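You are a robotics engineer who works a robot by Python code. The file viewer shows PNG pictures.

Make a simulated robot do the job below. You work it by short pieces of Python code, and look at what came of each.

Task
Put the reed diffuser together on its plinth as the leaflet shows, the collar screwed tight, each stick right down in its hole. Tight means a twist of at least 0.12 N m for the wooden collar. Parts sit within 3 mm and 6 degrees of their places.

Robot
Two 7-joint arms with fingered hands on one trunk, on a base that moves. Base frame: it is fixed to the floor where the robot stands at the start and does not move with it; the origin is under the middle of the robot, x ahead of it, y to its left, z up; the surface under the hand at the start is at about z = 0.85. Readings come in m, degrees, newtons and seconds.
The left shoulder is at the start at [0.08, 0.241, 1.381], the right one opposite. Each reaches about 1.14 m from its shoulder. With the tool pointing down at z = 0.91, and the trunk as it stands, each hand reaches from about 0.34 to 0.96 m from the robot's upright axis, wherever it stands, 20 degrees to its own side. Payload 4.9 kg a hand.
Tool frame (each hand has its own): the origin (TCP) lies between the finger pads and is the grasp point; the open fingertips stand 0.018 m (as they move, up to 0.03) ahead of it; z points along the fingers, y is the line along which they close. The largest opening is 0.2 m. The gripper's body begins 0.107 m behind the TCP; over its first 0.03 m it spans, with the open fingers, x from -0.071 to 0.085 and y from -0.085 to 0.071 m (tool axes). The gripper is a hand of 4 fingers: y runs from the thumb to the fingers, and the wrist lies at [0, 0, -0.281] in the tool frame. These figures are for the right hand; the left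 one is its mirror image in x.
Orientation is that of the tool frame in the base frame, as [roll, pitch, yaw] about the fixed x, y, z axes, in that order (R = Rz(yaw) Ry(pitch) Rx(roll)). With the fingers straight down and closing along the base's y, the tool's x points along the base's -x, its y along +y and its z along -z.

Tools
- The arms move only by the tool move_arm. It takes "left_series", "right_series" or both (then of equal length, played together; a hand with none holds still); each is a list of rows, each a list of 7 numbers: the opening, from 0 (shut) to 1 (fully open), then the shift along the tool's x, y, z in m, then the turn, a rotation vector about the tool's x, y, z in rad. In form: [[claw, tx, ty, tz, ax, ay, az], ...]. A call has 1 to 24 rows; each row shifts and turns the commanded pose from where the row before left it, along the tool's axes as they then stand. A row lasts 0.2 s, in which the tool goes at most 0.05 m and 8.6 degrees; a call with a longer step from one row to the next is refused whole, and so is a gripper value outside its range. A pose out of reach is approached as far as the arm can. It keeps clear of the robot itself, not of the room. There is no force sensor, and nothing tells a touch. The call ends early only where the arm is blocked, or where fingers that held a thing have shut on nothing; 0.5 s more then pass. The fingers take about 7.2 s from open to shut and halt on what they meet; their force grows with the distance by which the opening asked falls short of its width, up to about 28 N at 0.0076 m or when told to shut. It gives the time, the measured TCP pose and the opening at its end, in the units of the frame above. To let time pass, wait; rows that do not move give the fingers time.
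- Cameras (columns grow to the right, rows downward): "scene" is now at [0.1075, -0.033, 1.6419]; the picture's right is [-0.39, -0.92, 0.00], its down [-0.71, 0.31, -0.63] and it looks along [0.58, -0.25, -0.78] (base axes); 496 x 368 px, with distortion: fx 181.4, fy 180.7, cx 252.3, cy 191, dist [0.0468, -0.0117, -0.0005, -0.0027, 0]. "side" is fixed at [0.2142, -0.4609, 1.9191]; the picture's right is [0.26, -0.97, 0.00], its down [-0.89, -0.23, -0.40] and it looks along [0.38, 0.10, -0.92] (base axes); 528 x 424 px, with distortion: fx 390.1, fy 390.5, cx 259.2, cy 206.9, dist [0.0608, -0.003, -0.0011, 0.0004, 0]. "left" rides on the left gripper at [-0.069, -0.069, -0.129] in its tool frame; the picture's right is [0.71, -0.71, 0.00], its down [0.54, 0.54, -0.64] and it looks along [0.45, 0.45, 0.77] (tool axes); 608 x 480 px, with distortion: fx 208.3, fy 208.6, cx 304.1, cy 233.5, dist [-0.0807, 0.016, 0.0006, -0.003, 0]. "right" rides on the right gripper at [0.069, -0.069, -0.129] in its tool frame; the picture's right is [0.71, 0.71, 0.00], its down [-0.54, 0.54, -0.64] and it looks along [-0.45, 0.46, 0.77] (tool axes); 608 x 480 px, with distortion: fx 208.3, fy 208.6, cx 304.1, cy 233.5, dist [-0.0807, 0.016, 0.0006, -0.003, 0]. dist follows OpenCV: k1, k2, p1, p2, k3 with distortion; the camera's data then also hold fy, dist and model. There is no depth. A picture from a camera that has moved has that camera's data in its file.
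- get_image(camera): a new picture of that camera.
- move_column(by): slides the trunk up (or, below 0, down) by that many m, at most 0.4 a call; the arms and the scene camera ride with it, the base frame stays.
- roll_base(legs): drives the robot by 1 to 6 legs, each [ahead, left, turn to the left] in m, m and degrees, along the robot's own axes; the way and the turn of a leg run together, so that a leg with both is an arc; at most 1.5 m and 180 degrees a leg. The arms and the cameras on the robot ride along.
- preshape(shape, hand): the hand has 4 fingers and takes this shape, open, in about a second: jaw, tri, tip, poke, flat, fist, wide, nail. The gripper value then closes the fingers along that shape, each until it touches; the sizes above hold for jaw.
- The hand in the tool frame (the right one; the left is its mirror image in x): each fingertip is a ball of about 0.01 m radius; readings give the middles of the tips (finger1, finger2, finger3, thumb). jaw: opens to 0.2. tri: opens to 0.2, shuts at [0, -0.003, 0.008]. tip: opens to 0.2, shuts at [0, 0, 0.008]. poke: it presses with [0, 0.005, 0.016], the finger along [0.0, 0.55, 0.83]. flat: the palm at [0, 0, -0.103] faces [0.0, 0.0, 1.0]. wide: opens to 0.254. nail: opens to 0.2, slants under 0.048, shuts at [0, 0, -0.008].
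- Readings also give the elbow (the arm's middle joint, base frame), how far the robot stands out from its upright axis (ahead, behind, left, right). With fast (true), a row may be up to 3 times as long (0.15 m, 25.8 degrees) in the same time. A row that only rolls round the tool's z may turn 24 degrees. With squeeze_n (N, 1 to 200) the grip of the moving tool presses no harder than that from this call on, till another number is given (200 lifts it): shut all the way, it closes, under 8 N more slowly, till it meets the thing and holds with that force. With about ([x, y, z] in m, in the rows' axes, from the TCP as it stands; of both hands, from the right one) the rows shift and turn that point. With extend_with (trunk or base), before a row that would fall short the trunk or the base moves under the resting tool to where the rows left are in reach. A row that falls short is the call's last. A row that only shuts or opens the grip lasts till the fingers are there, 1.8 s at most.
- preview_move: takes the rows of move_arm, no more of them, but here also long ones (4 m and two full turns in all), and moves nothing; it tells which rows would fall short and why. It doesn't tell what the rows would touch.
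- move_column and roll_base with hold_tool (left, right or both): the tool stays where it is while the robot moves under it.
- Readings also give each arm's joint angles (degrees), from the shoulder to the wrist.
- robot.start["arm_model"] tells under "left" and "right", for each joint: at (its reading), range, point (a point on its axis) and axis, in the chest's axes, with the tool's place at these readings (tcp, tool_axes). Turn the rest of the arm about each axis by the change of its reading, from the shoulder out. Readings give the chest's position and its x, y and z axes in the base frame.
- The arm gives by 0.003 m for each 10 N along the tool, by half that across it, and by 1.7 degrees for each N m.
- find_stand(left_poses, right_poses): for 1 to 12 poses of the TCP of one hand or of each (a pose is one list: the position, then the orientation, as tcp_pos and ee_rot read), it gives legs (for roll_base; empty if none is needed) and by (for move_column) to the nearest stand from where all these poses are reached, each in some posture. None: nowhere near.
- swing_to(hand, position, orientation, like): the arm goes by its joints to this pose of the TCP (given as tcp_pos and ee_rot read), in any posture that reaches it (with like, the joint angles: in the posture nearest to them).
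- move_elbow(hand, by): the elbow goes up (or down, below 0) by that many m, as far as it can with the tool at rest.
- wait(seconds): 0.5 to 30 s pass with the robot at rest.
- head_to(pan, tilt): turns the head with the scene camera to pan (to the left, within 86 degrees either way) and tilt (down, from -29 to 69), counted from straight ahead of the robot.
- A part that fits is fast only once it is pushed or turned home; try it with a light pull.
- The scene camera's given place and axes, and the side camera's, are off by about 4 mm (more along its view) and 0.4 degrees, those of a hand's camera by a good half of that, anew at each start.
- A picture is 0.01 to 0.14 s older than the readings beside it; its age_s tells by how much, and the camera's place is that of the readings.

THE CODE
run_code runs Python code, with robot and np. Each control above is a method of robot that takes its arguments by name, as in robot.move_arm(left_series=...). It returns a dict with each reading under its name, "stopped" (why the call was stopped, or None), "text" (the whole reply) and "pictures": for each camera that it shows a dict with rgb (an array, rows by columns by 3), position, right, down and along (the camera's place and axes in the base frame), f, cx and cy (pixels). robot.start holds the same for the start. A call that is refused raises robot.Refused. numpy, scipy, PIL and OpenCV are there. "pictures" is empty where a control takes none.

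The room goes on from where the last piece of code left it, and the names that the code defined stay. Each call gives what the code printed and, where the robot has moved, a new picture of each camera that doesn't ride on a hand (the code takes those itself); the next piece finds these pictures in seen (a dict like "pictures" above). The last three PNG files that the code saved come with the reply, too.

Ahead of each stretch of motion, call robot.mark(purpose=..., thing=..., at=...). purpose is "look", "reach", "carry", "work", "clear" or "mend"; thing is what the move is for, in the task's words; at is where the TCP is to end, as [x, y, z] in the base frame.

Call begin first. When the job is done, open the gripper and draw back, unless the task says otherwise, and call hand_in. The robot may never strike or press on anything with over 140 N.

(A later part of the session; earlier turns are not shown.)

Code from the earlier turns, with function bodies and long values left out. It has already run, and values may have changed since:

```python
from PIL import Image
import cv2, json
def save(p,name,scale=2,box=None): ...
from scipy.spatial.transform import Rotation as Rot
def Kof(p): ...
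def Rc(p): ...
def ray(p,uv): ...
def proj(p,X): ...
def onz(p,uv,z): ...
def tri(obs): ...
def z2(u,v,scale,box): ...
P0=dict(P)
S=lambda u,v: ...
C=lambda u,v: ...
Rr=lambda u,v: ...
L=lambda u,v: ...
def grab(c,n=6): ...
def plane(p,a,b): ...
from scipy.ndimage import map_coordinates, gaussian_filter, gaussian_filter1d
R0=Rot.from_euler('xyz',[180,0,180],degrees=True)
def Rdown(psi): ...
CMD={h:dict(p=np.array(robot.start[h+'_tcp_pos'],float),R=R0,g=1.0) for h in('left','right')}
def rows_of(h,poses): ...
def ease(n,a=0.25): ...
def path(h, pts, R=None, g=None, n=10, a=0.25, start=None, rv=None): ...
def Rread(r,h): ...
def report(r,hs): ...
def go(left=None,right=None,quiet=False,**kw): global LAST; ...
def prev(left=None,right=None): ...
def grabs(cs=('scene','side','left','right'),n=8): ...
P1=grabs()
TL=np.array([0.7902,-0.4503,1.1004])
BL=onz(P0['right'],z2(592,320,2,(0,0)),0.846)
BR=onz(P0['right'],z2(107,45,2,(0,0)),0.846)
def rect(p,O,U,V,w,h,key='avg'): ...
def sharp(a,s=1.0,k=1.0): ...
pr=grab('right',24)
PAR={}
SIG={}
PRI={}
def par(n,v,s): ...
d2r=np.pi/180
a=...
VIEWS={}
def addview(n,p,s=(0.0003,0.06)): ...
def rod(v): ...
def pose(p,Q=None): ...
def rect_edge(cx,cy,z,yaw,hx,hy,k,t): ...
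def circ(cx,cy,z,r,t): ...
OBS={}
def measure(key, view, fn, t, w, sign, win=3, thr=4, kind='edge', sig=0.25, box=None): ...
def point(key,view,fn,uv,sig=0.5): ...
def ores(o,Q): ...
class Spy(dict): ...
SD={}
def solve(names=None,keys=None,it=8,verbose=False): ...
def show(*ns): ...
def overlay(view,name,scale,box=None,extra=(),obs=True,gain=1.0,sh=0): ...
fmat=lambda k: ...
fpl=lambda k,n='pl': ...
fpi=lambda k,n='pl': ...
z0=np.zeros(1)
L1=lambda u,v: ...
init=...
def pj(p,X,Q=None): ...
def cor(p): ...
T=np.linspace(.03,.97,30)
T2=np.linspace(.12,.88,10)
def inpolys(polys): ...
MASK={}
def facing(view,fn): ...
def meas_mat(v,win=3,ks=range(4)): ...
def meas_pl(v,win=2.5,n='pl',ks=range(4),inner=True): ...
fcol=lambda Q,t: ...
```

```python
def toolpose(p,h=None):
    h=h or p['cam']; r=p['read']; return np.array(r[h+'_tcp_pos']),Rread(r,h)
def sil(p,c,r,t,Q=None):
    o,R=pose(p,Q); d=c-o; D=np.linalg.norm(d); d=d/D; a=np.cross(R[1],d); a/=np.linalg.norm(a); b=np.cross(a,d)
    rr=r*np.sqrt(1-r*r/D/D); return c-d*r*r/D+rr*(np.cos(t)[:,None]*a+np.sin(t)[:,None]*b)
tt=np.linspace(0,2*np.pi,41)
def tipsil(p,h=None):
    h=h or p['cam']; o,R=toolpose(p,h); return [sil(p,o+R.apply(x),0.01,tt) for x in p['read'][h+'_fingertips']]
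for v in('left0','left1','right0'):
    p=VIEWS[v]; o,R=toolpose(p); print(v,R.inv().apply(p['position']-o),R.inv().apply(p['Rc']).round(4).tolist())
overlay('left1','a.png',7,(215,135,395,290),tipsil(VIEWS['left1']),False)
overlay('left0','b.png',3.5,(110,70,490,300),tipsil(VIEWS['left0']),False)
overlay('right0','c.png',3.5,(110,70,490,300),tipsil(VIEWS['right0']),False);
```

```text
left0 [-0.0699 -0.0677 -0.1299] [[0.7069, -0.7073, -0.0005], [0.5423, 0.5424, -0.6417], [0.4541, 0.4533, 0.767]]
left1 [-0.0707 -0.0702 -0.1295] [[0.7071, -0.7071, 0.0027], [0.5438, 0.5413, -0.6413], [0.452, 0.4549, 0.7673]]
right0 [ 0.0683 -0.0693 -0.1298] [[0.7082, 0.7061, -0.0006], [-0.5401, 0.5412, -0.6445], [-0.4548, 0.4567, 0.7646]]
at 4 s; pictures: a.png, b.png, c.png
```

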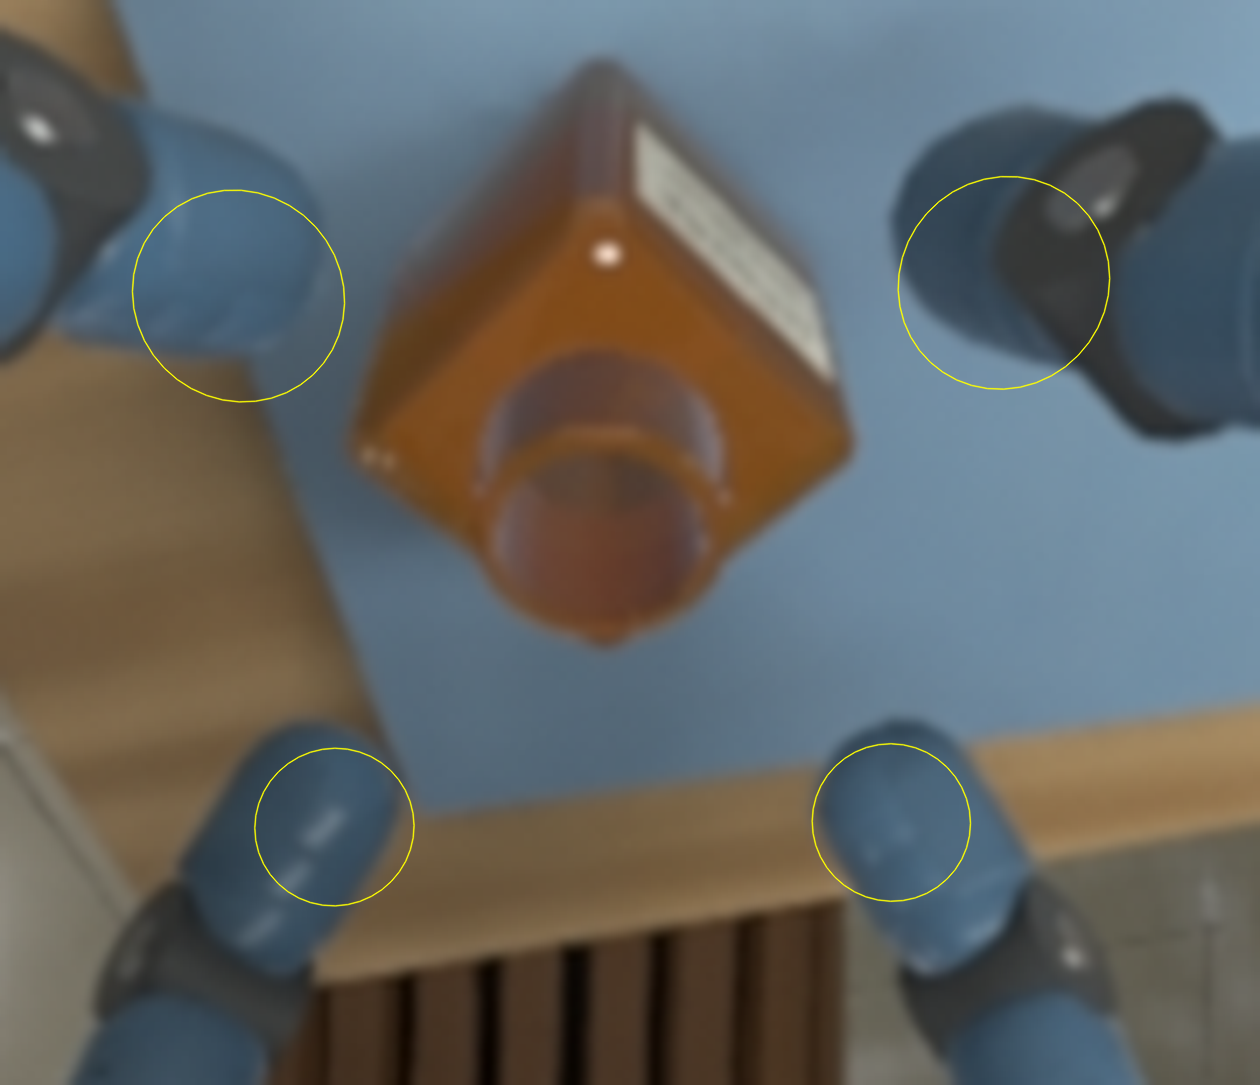

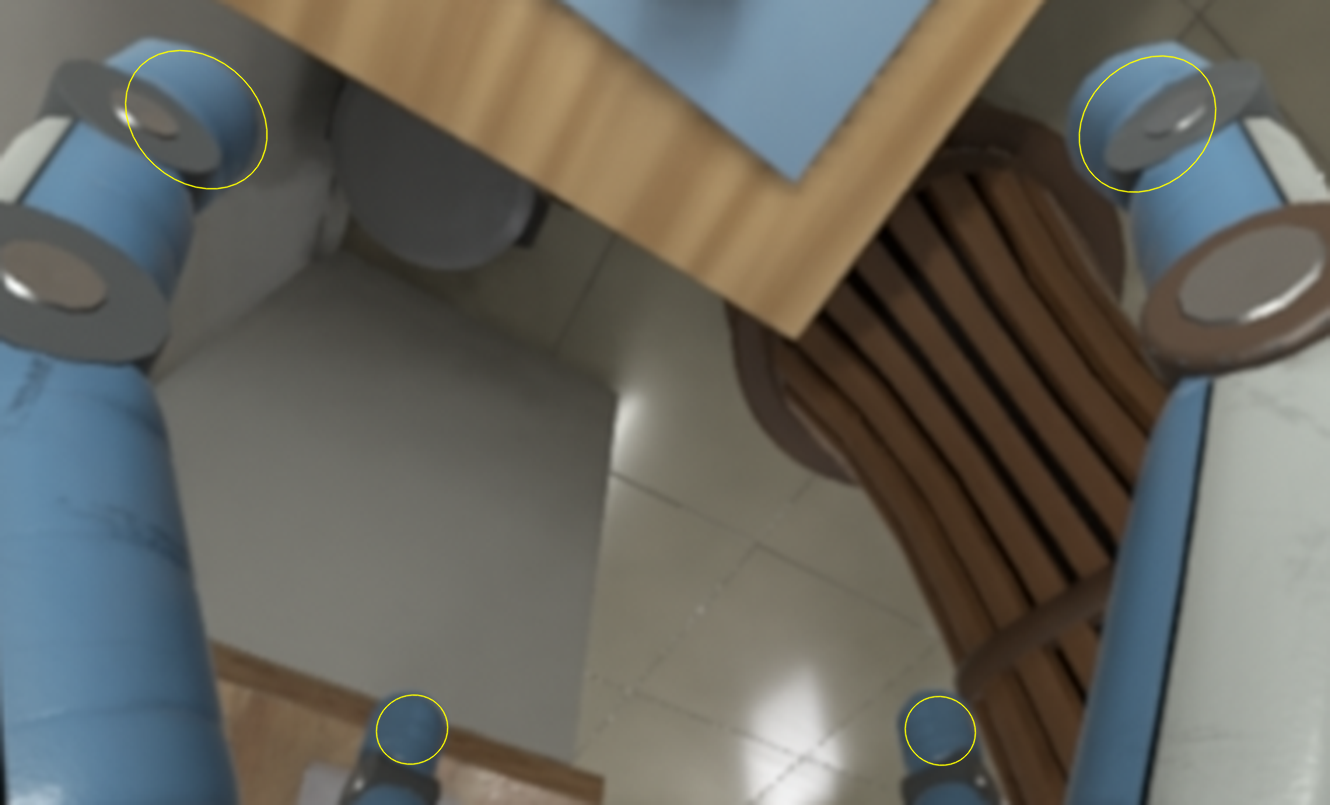

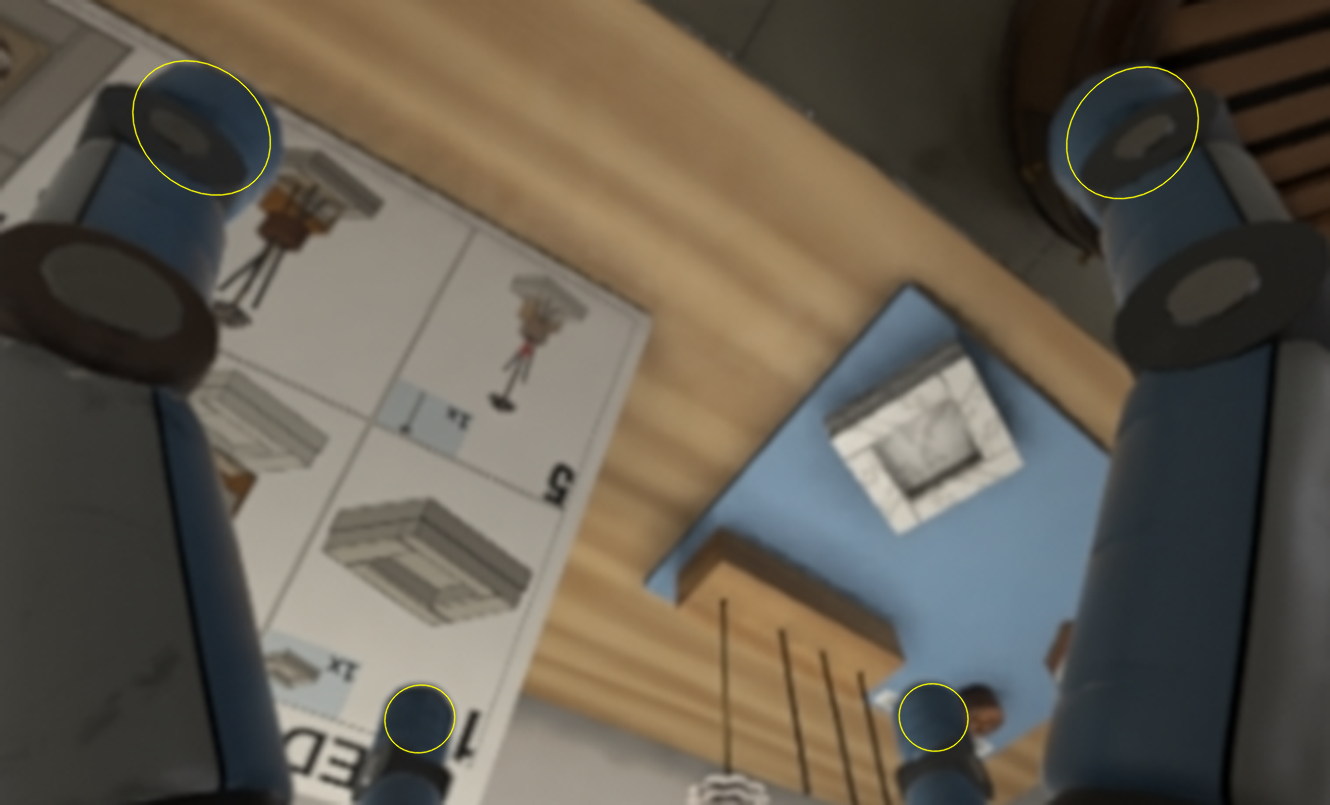

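```python
r=prev(left=[(CMD['left']['p'],CMD['left']['R'],.46)])
MOUNT={'left':(np.array([-.0693,-.0693,-.1293]),np.array([[.7071,-.7071,0],[.5418,.5418,-.6428],[.4545,.4545,.7660]])),'right':(np.array([.0693,-.0693,-.1293]),np.array([[.7071,.7071,0],[-.5418,.5418,-.6428],[-.4545,.4545,.7660]]))}
def camtool(p):
    t,M=MOUNT[p['cam']]; R=Rot.from_matrix(Rc(p).T@M); return p['position']-R.apply(t),R
for p,Rn in((P0['left'],R0),(P1['left'],Rdown(45)),(P0['right'],R0),(P1['right'],R0)):
    o,R=camtool(p); print(o,np.degrees((R*Rn.inv()).as_rotvec()),p['read'][p['cam']+'_tcp_pos'],np.degrees((Rread(p['read'],p['cam'])*Rn.inv()).as_rotvec()))
print(P1['scene']['position'],P1['scene']['along'],P0['scene']['position'],P0['scene']['along'])
q=grab('left',1);print(q['position'],P1['left']['position'],np.abs(q['avg']-P1['left']['avg']).mean())
overlay('left1','a.png',4,(170,0,608,100),obs=False);overlay('left1','b.png',8,(470,130,608,240),obs=False);
```

```text
every row is in reach
left fingertips at the last pose, as now bent (base frame): [[0.616, -0.013, 0.959], [0.543, -0.013, 0.959], [0.543, -0.085, 0.959], [0.617, -0.086, 0.959]]
[0.4964 0.0444 1.2067] [0.0201 0.0638 0.017 ] [0.4958, 0.043, 1.2062] [ 0.1     0.1    -0.0001]
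[ 0.5812 -0.0501  0.9658] [ 0.014  -0.2511 -0.0996] [0.5793, -0.0508, 0.9658] [-0.1415 -0.1413 -0.1   ]
[ 0.5807 -0.5232  1.1453] [ 0.115   0.0302 -0.0155] [0.5796, -0.5235, 1.1446] [ 0.0001  0.1    -0.1   ]
[ 0.5789 -0.5222  1.1452] [0.0178 0.179  0.093 ] [0.5791, -0.5229, 1.146] [ 0.1001  0.0999 -0.1001]
[ 0.1041 -0.0342  1.6421] [ 0.5804 -0.2476 -0.7758] [ 0.1075 -0.033   1.6419] [ 0.5787 -0.2483 -0.7768]
[ 0.6786 -0.0503  1.0955] [ 0.6786 -0.0503  1.0955] 1.6460681
at 4 s; pictures: scene, side, a.png, b.png
```

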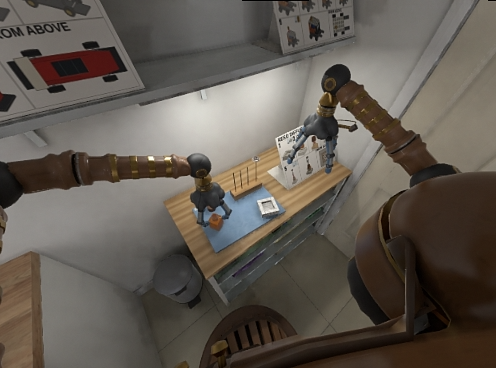

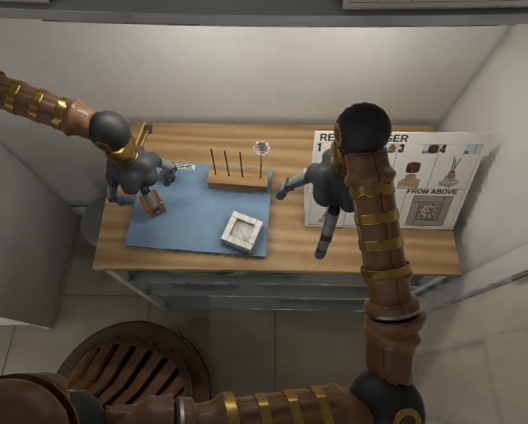

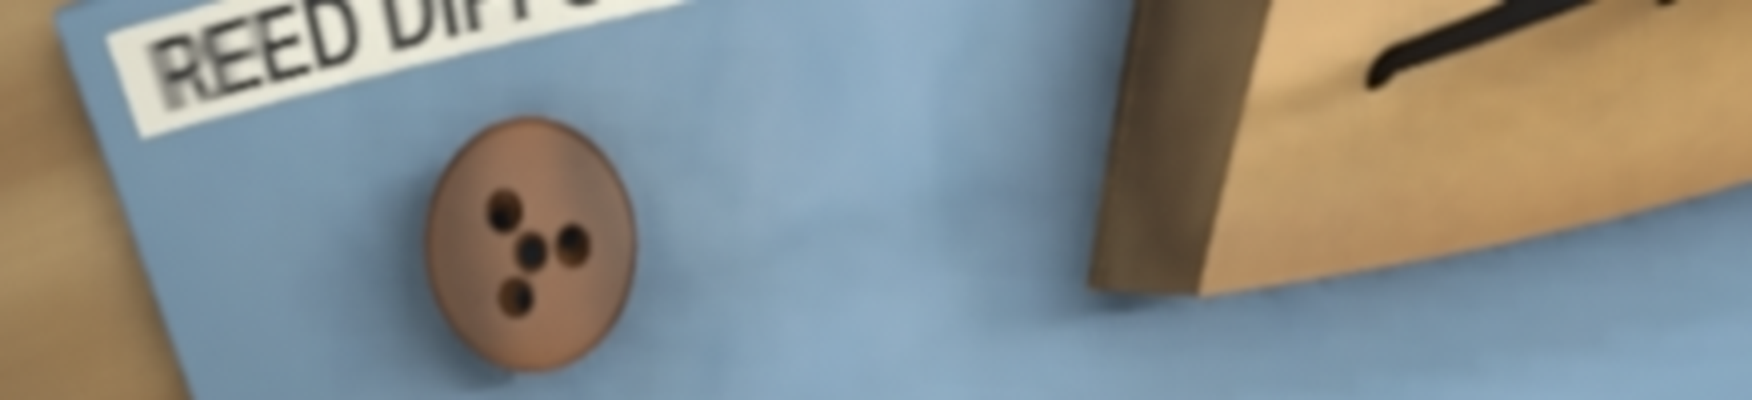

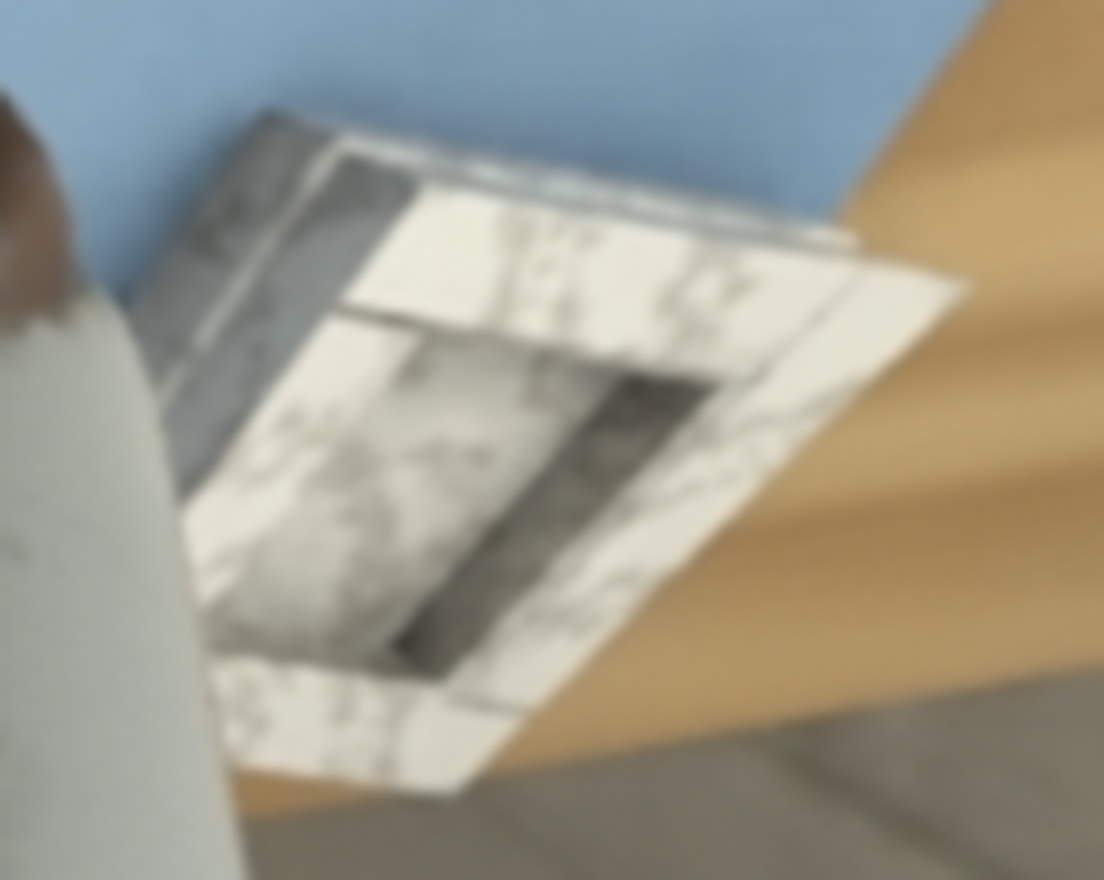

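```python
for h in MOUNT:
    u,s_,vt=np.linalg.svd(MOUNT[h][1]); MOUNT[h]=(MOUNT[h][0],u@vt)
OFF={'left':np.array([0,0.0006,0.0004]),'right':np.array([0,0.0005,0.0006])}
def blend(p,usecmd=True):
    h=p['cam']; a,Ra=camtool(p); b,Rb=toolpose(p); ps=[a,b];Rs=[Ra,Rb]
    if usecmd: ps.append(p['cmd'][h]['p']+OFF[h]); Rs.append(p['cmd'][h]['R'])
    p['tp']=np.mean(ps,0); p['tR']=Rot.concatenate(Rs).mean().as_matrix()
def addview(n,p,usecmd=True):
    p['name']=n; VIEWS[n]=p; p['Rc']=Rc(p)
    if p['cam'] in MOUNT: blend(p,usecmd); par('v_'+n,np.zeros(6),[.00045]*3+[.08*d2r]*3)
    elif p['cam']=='scene': par('v_'+n,np.zeros(6),[.0008]*3+[.1*d2r]*3)
def tool(p,Q=None):
    Q=Q or PAR; v=Q['v_'+p['name']]; return p['tp']+v[:3],rod(v[3:])@p['tR']
def pose(p,Q=None):
    Q=Q or PAR; m=Q['m_'+p['cam']]
    if p['cam'] in MOUNT:
        o,T_=tool(p,Q); t,M=MOUNT[p['cam']]; R=M@T_.T; o=o+T_@t
    else:
        m=m+Q.get('v_'+p.get('name',''),0*m); R=p['Rc'] if 'Rc' in p else Rc(p); o=np.array(p['position'])
    return o+R.T@m[:3], rod(m[3:]).T@R
for c in P0:
    P0[c]['cmd']={h:dict(p=np.array(robot.start[h+'_tcp_pos'],float),R=R0,g=1.0) for h in('left','right')}; addview(c+'0',P0[c])
addview('left1',P1['left'])
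for c in('side','scene','left','right'): par('i_'+c,[0,0,-.25,-.25,0],[0.002,0.0005,.5,.5,0.002])
for k in list(OBS):
    if k[0]==('mat',0): del OBS[k]
for v in('side0','scene0'): measure(('mat',0),v,fmat(0),np.r_[np.linspace(.51,.6,5),0.012],[-.5,0,1],-1,3,6)
def meas_mat(v,win=3,ks=(1,2,3)):
    for k in ks: measure(('mat',k),v,fmat(k),T,[0,0,1],-1,win,8,box=MASK.get(v))
# rack
par('rack',[0.718,-0.259,0.896,0.18,0.03,0.088],[.05,.05,.03,.2,.03,.03])
frk=lambda k:(lambda Q,t:rect_edge(*Q['rack'],k,t))
S9=lambda u,v:z2(u,v,9,(130,135)); R6=lambda u,v:z2(u,v,6,(280,135)); La=lambda u,v:z2(u,v,4,(170,0))
for k,l in {2:[('side0',S9(695,425)),('right0',R6(533,745)),('left1',La(1198,296)),('scene0',C(387,605)[1])],3:[('side0',S9(1236,468)),('right0',R6(220,574)),('scene0',C(578,508)[1])],1:[('side0',S9(720,275)),('scene0',C(352,562)[1])],0:[('side0',S9(1244,315))]}.items():
    for v,uv in l: point(('init','rack',k),v,(lambda Q,k=k:frk(k)(Q,z0)[0]),uv,0.6)
point(('rackfoot',),'left1',lambda Q:np.r_[frk(2)(Q,z0)[0][:2],Q['mat'][2]],La(1088,289),0.6)
# sticks: foot x,y at rack top, lean x,y, top z
for i,(x,y) in enumerate([(0.7103,-0.1919),(0.7179,-0.2311),(0.7249,-0.2711),(0.7361,-0.3243)]): par('s%d'%i,[x-.004,y-.003,0,0,1.03],[.02,.02,.03,.03,.03])
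def fst(i): return lambda Q,t:np.stack([Q['s%d'%i][0]+Q['s%d'%i][2]*t,Q['s%d'%i][1]+Q['s%d'%i][3]*t,Q['rack'][2]+t],1)
for i,l in enumerate([[S(578,323),C(391,569),Rr(713,524),(P1['left'],La(1381,69))],[S(645,328),C(436,549),Rr(691,512)],[S(713,333),C(480,527),Rr(668,500)],[S(802,340),C(536,497),Rr(633,483)]]):
    for p,uv in l: point(('init','sb',i),p['name'],(lambda Q,i=i:fst(i)(Q,z0)[0]),uv,0.7)
for i,l in enumerate([[S(555,195),C(375,439)],[S(624,205),C(424,421)],[S(699,209),C(472,399),Rr(680,594)]]):
    for p,uv in l: point(('init','st',i),p['name'],(lambda Q,i=i:fst(i)(Q,np.array([Q['s%d'%i][4]-Q['rack'][2]]))[0]),uv,0.7)
par('lab',[0.70,0.02,0.715,0.025],.05)
point(('lab',0),'left1',lambda Q:np.r_[Q['lab'][:2],Q['mat'][2]],La(141,140));point(('lab',1),'left1',lambda Q:np.r_[Q['lab'][2:],Q['mat'][2]],La(105,36))
point(('lab',0),'side0',lambda Q:np.r_[Q['lab'][:2],Q['mat'][2]],S9(141,280));point(('lab',1),'side0',lambda Q:np.r_[Q['lab'][2:],Q['mat'][2]],S9(153,233))
point(('lab',0),'left0',lambda Q:np.r_[Q['lab'][:2],Q['mat'][2]],L(443,50)[1],.7);point(('lab',1),'left0',lambda Q:np.r_[Q['lab'][2:],Q['mat'][2]],L(423.5,35)[1],.7)
solve()
for v in('side0','scene0','right0'):
    for i in range(4): measure(('stick',i),v,fst(i),np.linspace(.012,.105,12),[1,1,0],-1,2,4,kind='line',box=MASK.get(v))
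    measure(('rack',2),v,frk(2),T2,[1,0,0],-1,2,8)
measure(('rack',2),'left1',frk(2),np.linspace(.02,.4,10),[1,0,0],-1,3,8);measure(('rack',1),'left1',frk(1),np.linspace(.4,.95,10),[1,0,0],-1,3,8);measure(('rack',3),'right0',frk(3),T2,[1,0,0],-1,2,8)
for v in VIEWS: meas_pl(v)
solve(verbose=True); show('mat','pl','col','rack','s0','s1','s2','s3','m_side','m_scene','m_left','m_right','i_left','i_right','i_side','i_scene','v_left0','v_left1','v_right0')
def tipsil(p,h=None):
    o,R=tool(p); return [sil(p,o+R@np.array(x),0.01,tt) for x in p['read'][p['cam']+'_fingertips']]
overlay('left1','a.png',7,(215,135,395,290),tipsil(VIEWS['left1']),False);
```

```text
(('init', 'col'), 'left1') 2 med 0.11 mad 0.28
(('init', 'col'), 'side0') 2 med 0.02 mad 0.02
(('mat', 1), 'scene0') 30 med 0.05 mad 0.06
(('mat', 2), 'scene0') 29 med 0.07 mad 0.09
(('mat', 3), 'scene0') 24 med 0.07 mad 0.15
(('plo', 0), 'scene0') 10 med 0.16 mad 0.16
(('pli', 0), 'scene0') 10 med 0.00 mad 0.02
(('plo', 1), 'scene0') 10 med -0.07 mad 0.10
(('plo', 2), 'scene0') 10 med -0.11 mad 0.11
(('plo', 3), 'scene0') 10 med 0.04 mad 0.05
(('pli', 3), 'scene0') 10 med -0.13 mad 0.13
(('mat', 1), 'side0') 30 med 0.06 mad 0.07
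(('mat', 2), 'side0') 28 med 0.02 mad 0.10
(('mat', 3), 'side0') 27 med 0.03 mad 0.11
(('plo', 0), 'side0') 10 med 0.10 mad 0.10
(('pli', 0), 'side0') 10 med -0.21 mad 0.21
(('plo', 1), 'side0') 10 med 0.09 mad 0.09
(('pli', 1), 'side0') 10 med -0.43 mad 0.43
(('plo', 2), 'side0') 10 med -0.09 mad 0.09
(('plo', 3), 'side0') 10 med -0.07 mad 0.07
(('mat', 1), 'left0') 30 med 0.01 mad 0.09
(('mat', 2), 'left0') 17 med 0.01 mad 0.04
(('mat', 1), 'right0') 6 med 0.03 mad 0.05
(('mat', 2), 'right0') 11 med -0.03 mad 0.04
(('mat', 3), 'right0') 30 med -0.04 mad 0.05
(('plo', 0), 'right0') 10 med 0.06 mad 0.06
(('pli', 0), 'right0') 10 med -0.35 mad 0.35
(('plo', 1), 'right0') 10 med -0.10 mad 0.10
(('pli', 1), 'right0') 10 med 0.34 mad 0.34
(('plo', 2), 'right0') 10 med -0.10 mad 0.15
(('pli', 2), 'right0') 10 med -0.11 mad 0.49
(('plo', 3), 'right0') 10 med 0.08 mad 0.08
(('mat', 1), 'left1') 20 med -0.04 mad 0.09
(('mat', 2), 'left1') 12 med -0.00 mad 0.02
(('plo', 0), 'left1') 10 med 0.07 mad 0.14
(('plo', 1), 'left1') 6 med 0.10 mad 0.15
(('plo', 2), 'left1') 5 med -0.09 mad 0.11
(('pli', 2), 'left1') 10 med 1.19 mad 1.19
(('plo', 3), 'left1') 9 med -0.08 mad 0.18
(('pli', 3), 'left1') 10 med 1.86 mad 1.86
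(('col',), 'left1') 30 med -0.00 mad 0.07
(('mat', 0), 'side0') 6 med 0.05 mad 0.05
(('mat', 0), 'scene0') 5 med -0.42 mad 0.47
(('init', 'rack', 2), 'side0') 2 med 0.10 mad 0.10
(('init', 'rack', 2), 'right0') 2 med -0.02 mad 0.04
(('init', 'rack', 2), 'left1') 2 med -0.04 mad 0.08
(('init', 'rack', 2), 'scene0') 2 med -0.15 mad 0.15
(('init', 'rack', 3), 'side0') 2 med -0.22 mad 0.22
(('init', 'rack', 3), 'right0') 2 med -0.44 mad 0.44
(('init', 'rack', 3), 'scene0') 2 med -0.00 mad 0.18
(('init', 'rack', 1), 'side0') 2 med -0.03 mad 0.16
(('init', 'rack', 1), 'scene0') 2 med -0.60 mad 0.60
(('init', 'rack', 0), 'side0') 2 med 0.14 mad 0.14
(('rackfoot',), 'left1') 2 med -0.34 mad 0.34
(('init', 'sb', 0), 'side0') 2 med -0.00 mad 0.21
(('init', 'sb', 0), 'scene0') 2 med -0.04 mad 0.07
(('init', 'sb', 0), 'right0') 2 med -0.60 mad 0.60
(('init', 'sb', 0), 'left1') 2 med -0.18 mad 0.18
(('init', 'sb', 1), 'side0') 2 med -0.13 mad 0.13
(('init', 'sb', 1), 'scene0') 2 med -0.21 mad 0.21
(('init', 'sb', 1), 'right0') 2 med -0.27 mad 0.43
(('init', 'sb', 2), 'side0') 2 med -0.15 mad 0.15
(('init', 'sb', 2), 'scene0') 2 med -0.18 mad 0.18
(('init', 'sb', 2), 'right0') 2 med -0.49 mad 0.49
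(('init', 'sb', 3), 'side0') 2 med -0.10 mad 0.13
(('init', 'sb', 3), 'scene0') 2 med -0.02 mad 0.18
(('init', 'sb', 3), 'right0') 2 med -0.32 mad 0.32
(('init', 'st', 0), 'side0') 2 med 0.01 mad 0.03
(('init', 'st', 0), 'scene0') 2 med 0.08 mad 0.08
(('init', 'st', 1), 'side0') 2 med -0.12 mad 0.13
(('init', 'st', 1), 'scene0') 2 med 0.02 mad 0.04
(('init', 'st', 2), 'side0') 2 med 0.04 mad 0.09
(('init', 'st', 2), 'scene0') 2 med 0.03 mad 0.05
(('init', 'st', 2), 'right0') 2 med 0.21 mad 0.22
(('lab', 0), 'left1') 2 med 0.04 mad 0.04
(('lab', 1), 'left1') 2 med -0.05 mad 0.06
(('lab', 0), 'side0') 2 med 0.07 mad 0.26
(('lab', 1), 'side0') 2 med 0.24 mad 0.24
(('lab', 0), 'left0') 2 med -0.10 mad 0.19
(('lab', 1), 'left0') 2 med 0.19 mad 0.19
(('stick', 0), 'side0') 12 med 0.04 mad 0.08
(('stick', 1), 'side0') 12 med -0.06 mad 0.06
(('stick', 2), 'side0') 12 med 0.03 mad 0.04
(('stick', 3), 'side0') 12 med -0.03 mad 0.05
(('rack', 2), 'side0') 10 med 0.09 mad 0.13
(('stick', 0), 'scene0') 12 med 0.02 mad 0.06
(('stick', 1), 'scene0') 12 med 0.11 mad 0.15
(('stick', 2), 'scene0') 12 med -0.01 mad 0.04
(('stick', 3), 'scene0') 12 med 0.05 mad 0.08
(('rack', 2), 'scene0') 10 med 0.03 mad 0.03
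(('stick', 0), 'right0') 7 med -0.02 mad 0.04
(('stick', 1), 'right0') 12 med 0.03 mad 0.07
(('stick', 2), 'right0') 12 med -0.03 mad 0.05
(('stick', 3), 'right0') 12 med 0.00 mad 0.07
(('rack', 2), 'right0') 10 med -0.04 mad 0.07
(('rack', 2), 'left1') 10 med -0.01 mad 0.04
(('rack', 1), 'left1') 10 med -0.00 mad 0.10
(('rack', 3), 'right0') 10 med -0.02 mad 0.07
mat [ 0.6166 -0.1796  0.8568  0.1763  0.14    0.1998] +- [0.0012 0.0011 0.0018 0.0024 0.0005 0.0006]
pl [ 0.5634 -0.3196  0.8874 -0.1275  0.0453  0.0271] +- [0.0013 0.0013 0.0017 0.0035 0.0001 0.0002]
col [ 0.6782 -0.0526  0.8837  0.021 ] +- [0.0011 0.0011 0.0034 0.0003]
rack [ 0.7186 -0.2634  0.8981  0.1761  0.0279  0.0877] +- [0.0014 0.0012 0.0017 0.0033 0.0007 0.0004]
s0 [ 0.7073 -0.1984  0.0251 -0.0011  1.0335] +- [0.0012 0.0012 0.0101 0.0078 0.0035]
s1 [ 0.7138 -0.2367  0.0014  0.0147  1.0335] +- [0.0014 0.0013 0.0103 0.0093 0.0035]
s2 [ 0.7209 -0.2762  0.0056  0.0153  1.0337] +- [0.0014 0.0014 0.0099 0.0086 0.0023]
s3 [ 0.7306 -0.3287  0.0333 -0.0018  1.03  ] +- [0.0015 0.0014 0.0112 0.0087 0.03  ]
m_side [ 0.0001  0.0012 -0.002  -0.0013  0.0006 -0.0025] +- [0.0028 0.0031 0.0035 0.003  0.0026 0.0024]
m_scene [ 0.0004 -0.0041 -0.0037  0.0046  0.0025  0.0006] +- [0.0031 0.0031 0.003  0.0041 0.0039 0.0032]
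m_left [ 0.0017 -0.0016  0.0063 -0.0017  0.0038  0.0023] +- [0.0012 0.0014 0.0016 0.0023 0.0024 0.002 ]
m_right [ 0.0003  0.0004  0.0009 -0.0017  0.0012  0.0017] +- [0.0016 0.0016 0.002  0.0026 0.0027 0.0026]
i_left [ 0.0016  0.0002 -0.5668 -0.4539 -0.0003] +- [0.0017 0.0005 0.4243 0.4366 0.0011]
i_right [ 0.0001 -0.     -0.433  -0.3255  0.0005] +- [0.0019 0.0005 0.4531 0.4546 0.002 ]
i_side [-0.0003 -0.0001 -0.347  -0.2905 -0.0002] +- [0.0019 0.0005 0.4893 0.491  0.002 ]
i_scene [-0.0002 -0.     -0.4668  0.0129 -0.0002] +- [0.0019 0.0005 0.4624 0.4652 0.002 ]
v_left0 [-0.0001  0.0001  0.      0.0001  0.0003 -0.    ] +- [0.0004 0.0004 0.0004 0.0013 0.0013 0.0012]
v_left1 [ 0.0001 -0.0001 -0.0002 -0.0004  0.      0.    ] +- [0.0004 0.0004 0.0004 0.0013 0.0013 0.0012]
v_right0 [ 0.      0.     -0.      0.0003  0.     -0.0001] +- [0.0004 0.0004 0.0004 0.0013 0.0014 0.0013]
at 4 s; pictures: a.png
```

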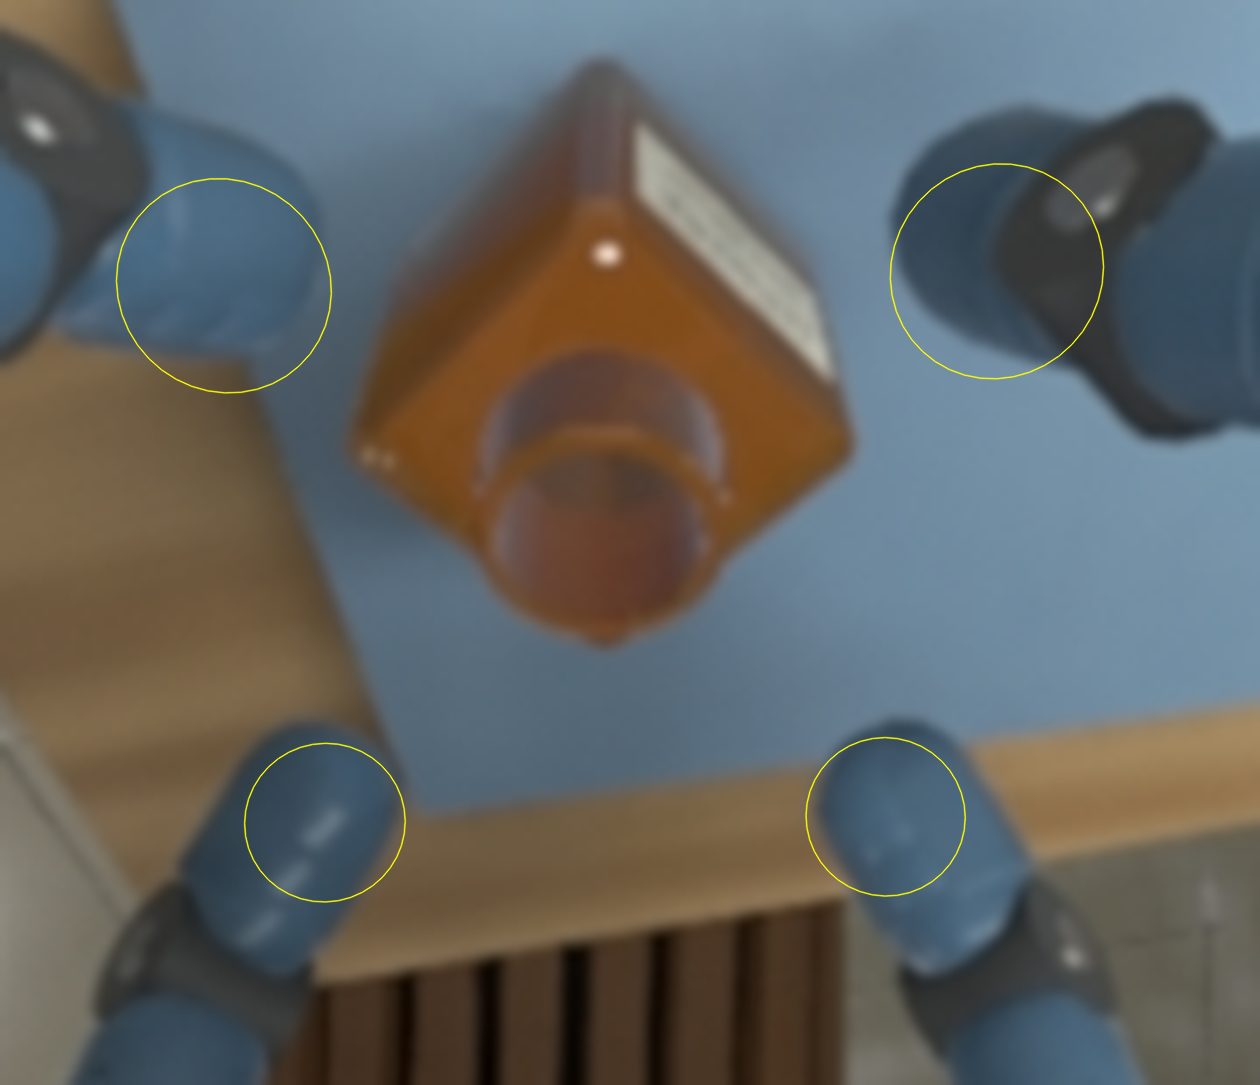

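```python
for k in list(OBS):
    if k[0][0]=='pli' and k[1]!='left1': del OBS[k]
par('bot',[0.579,-0.051,45*d2r],[.02,.02,.2]); par('bdim',[0.0255,0.05,0.0135,0.068],[.01,.02,.01,.02])
fbt=lambda k,n='bot':(lambda Q,t:rect_edge(*Q[n][:2],Q['mat'][2]+Q['bdim'][1],Q[n][2],Q['bdim'][0],Q['bdim'][0],k,t))
fbb=lambda k,n='bot':(lambda Q,t:rect_edge(*Q[n][:2],Q['mat'][2]+.001,Q[n][2],Q['bdim'][0],Q['bdim'][0],k,t))
fnk=lambda Q,t:circ(*Q['bot'][:2],Q['mat'][2]+Q['bdim'][3],Q['bdim'][2],t)
T3=np.linspace(.2,.8,8)
for it in range(2):
    for v in('left0','left1','side0','scene0'):
        for k in range(4):
            f=fbb(k) if facing(v,fbt(k)) else fbt(k)
            t_=T3 if not(v=='left1' and k in(1,2)) else (np.linspace(.12,.4,6) if k==1 else np.linspace(.6,.88,6))
            measure(('bot',k),v,f,t_,[-1,0,1],1,3,6)
    Z7=lambda u,v:z2(u,v,7,(215,135))
    for t_,uv in((0,Z7(602,427)),(np.pi,Z7(602,640)),(np.pi/2,Z7(476,538)),(-np.pi/2,Z7(726,538))): point(('neck',t_),'left1',(lambda Q,t_=t_:fnk(Q,np.array([t_]))[0]),uv,.5)
    solve()
show('bot','bdim','mat','pl','col','m_left')
for k,o in OBS.items():
    if k[0][0] in('bot','neck','pli'): print(k,np.median(ores(o,PAR)).round(2))
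t01=np.linspace(0,1,5)
ex=[fbt(k)(PAR,t01) for k in range(4)]+[fbb(k)(PAR,t01) for k in range(4)]+[fnk(PAR,tt)]
overlay('left1','a.png',9,(255,135,350,235),ex,False);overlay('side0','b.png',16,(130,160,185,225),ex+[fcol(PAR,tt),circ(*PAR['col'][:2],PAR['mat'][2],PAR['col'][3],tt)],False);
```

```text
bot [ 0.5735 -0.05    0.7958] +- [0.001  0.001  0.0051]
bdim [0.0251 0.061  0.0155 0.0827] +- [0.0001 0.0005 0.0002 0.0006]
mat [ 0.6164 -0.1792  0.8566  0.1771  0.1399  0.1996] +- [0.0011 0.001  0.0018 0.0023 0.0004 0.0005]
pl [ 0.563  -0.3191  0.8875 -0.1251  0.0453  0.0249] +- [0.0012 0.0012 0.0017 0.0035 0.0001 0.0002]
col [ 0.6772 -0.0523  0.8843  0.0209] +- [0.001  0.001  0.0034 0.0003]
m_left [ 0.0011 -0.0009  0.0074 -0.0006  0.005   0.0019] +- [0.0011 0.0013 0.0015 0.0022 0.0023 0.002 ]
(('pli', 2), 'left1') -0.14
(('pli', 3), 'left1') 0.71
(('bot', 0), 'left0') 0.15
(('bot', 1), 'left0') -0.04
(('bot', 2), 'left0') 0.06
(('bot', 3), 'left0') 0.03
(('bot', 0), 'left1') -0.07
(('bot', 0), 'side0') -0.15
(('bot', 1), 'side0') -0.06
(('bot', 2), 'side0') -0.02
(('bot', 3), 'side0') 0.25
(('bot', 0), 'scene0') 0.12
(('bot', 1), 'scene0') 0.15
(('bot', 2), 'scene0') 0.05
(('bot', 3), 'scene0') 0.06
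(('neck', 0), 'left1') -0.16
(('neck', 3.141592653589793), 'left1') -0.17
(('neck', 1.5707963267948966), 'left1') -0.05
(('neck', -1.5707963267948966), 'left1') 0.04
(('bot', 1), 'left1') -0.05
(('bot', 2), 'left1') 0.02
(('bot', 3), 'left1') -0.14
at 4 s; pictures: a.png, b.png
```

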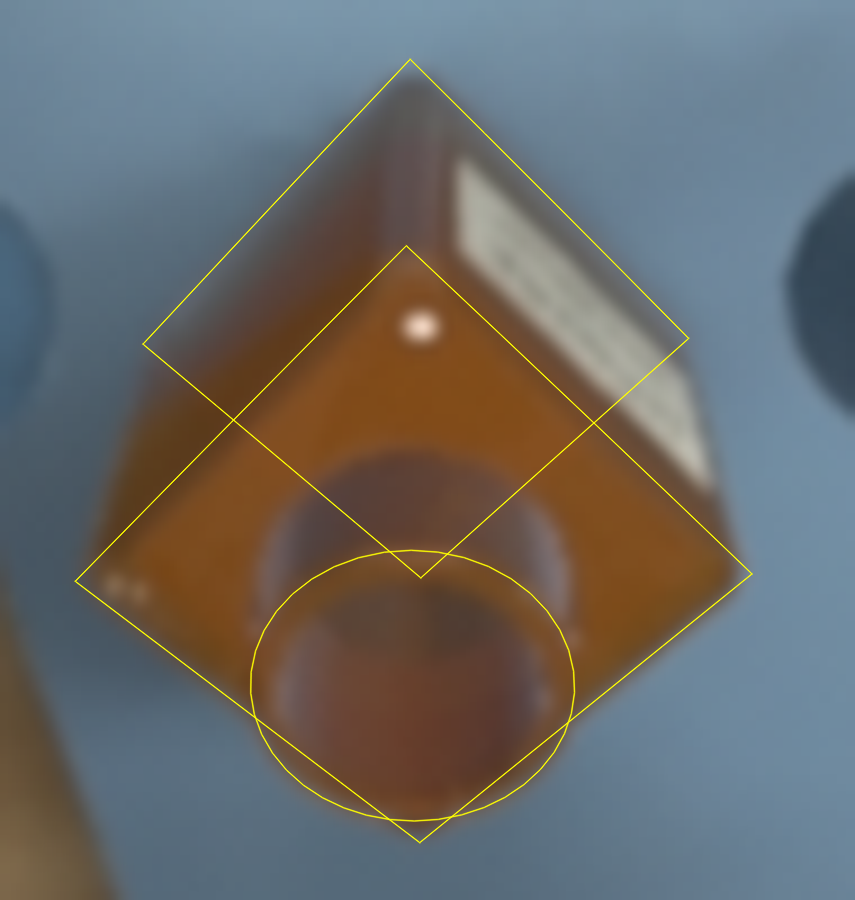

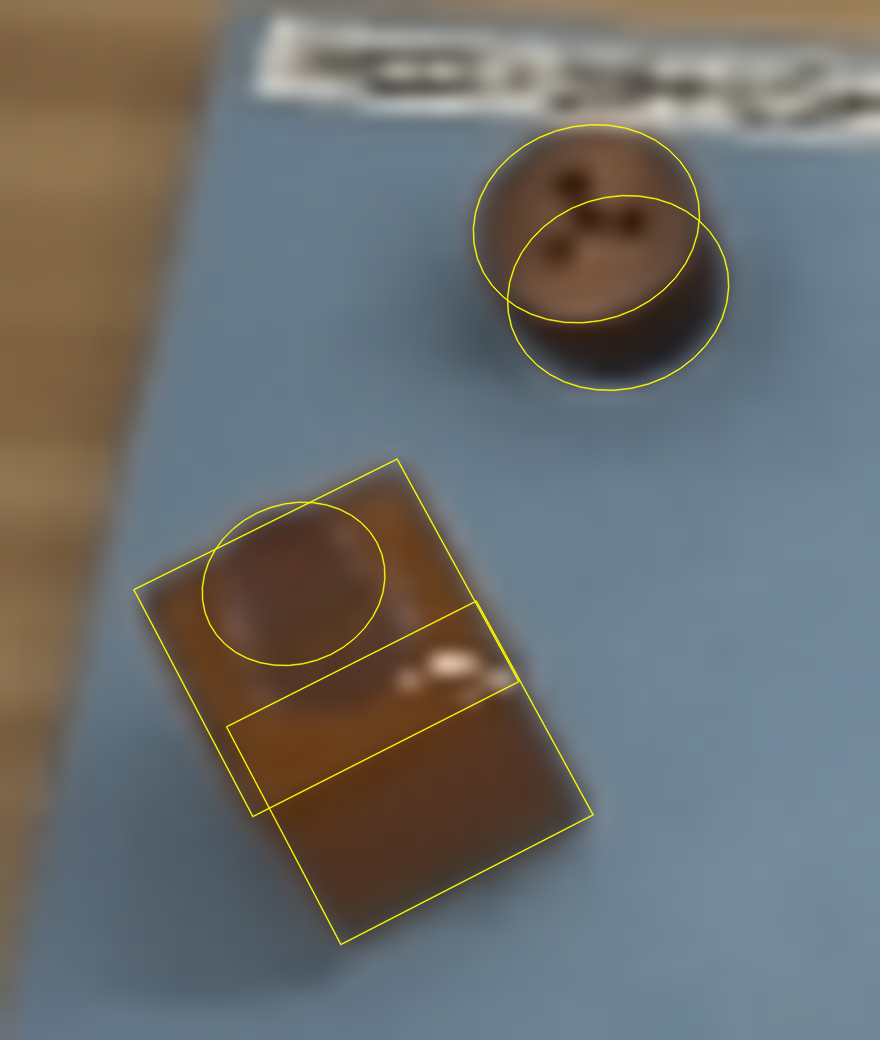

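```python
r=go(left=path('left',[[0.5745,-0.0505,0.95],[0.5745,-0.0505,0.908]],Rdown(45.5),0.36,n=6))
P2=grabs(); addview('left2',P2['left'])
ex=[fbt(k)(PAR,t01) for k in range(4)]+[fbb(k)(PAR,t01) for k in range(4)]+[fnk(PAR,tt),fcol(PAR,tt)]+[fmat(k)(PAR,T) for k in (1,2)]+[frk(2)(PAR,T)]
overlay('left2','a.png',2,None,ex+tipsil(P2['left']),False);overlay('left2','b.png',7,(215,135,395,320),ex+tipsil(P2['left']),False);
```

```text
t 6.8 stopped None
left pos [0.5722, -0.0484, 0.9094] rot [179.8, 0.1, -134.6] gap 0.071 | err mm [-2.3  2.1  1.4] deg [ 0.21  0.07 -0.1 ]
  joints [16.6, 88.7, -113.4, 103.8, -97.5, 67.6, 44.4] elbow [0.5202, 0.3352, 1.3533] tips [[-0.0452, 0.0006, 0.008], [0.0001, 0.0461, 0.0084], [0.0458, -0.0001, 0.0081], [-0.0001, -0.0461, 0.0073]]
at 7 s; pictures: scene, side, a.png, b.png
```

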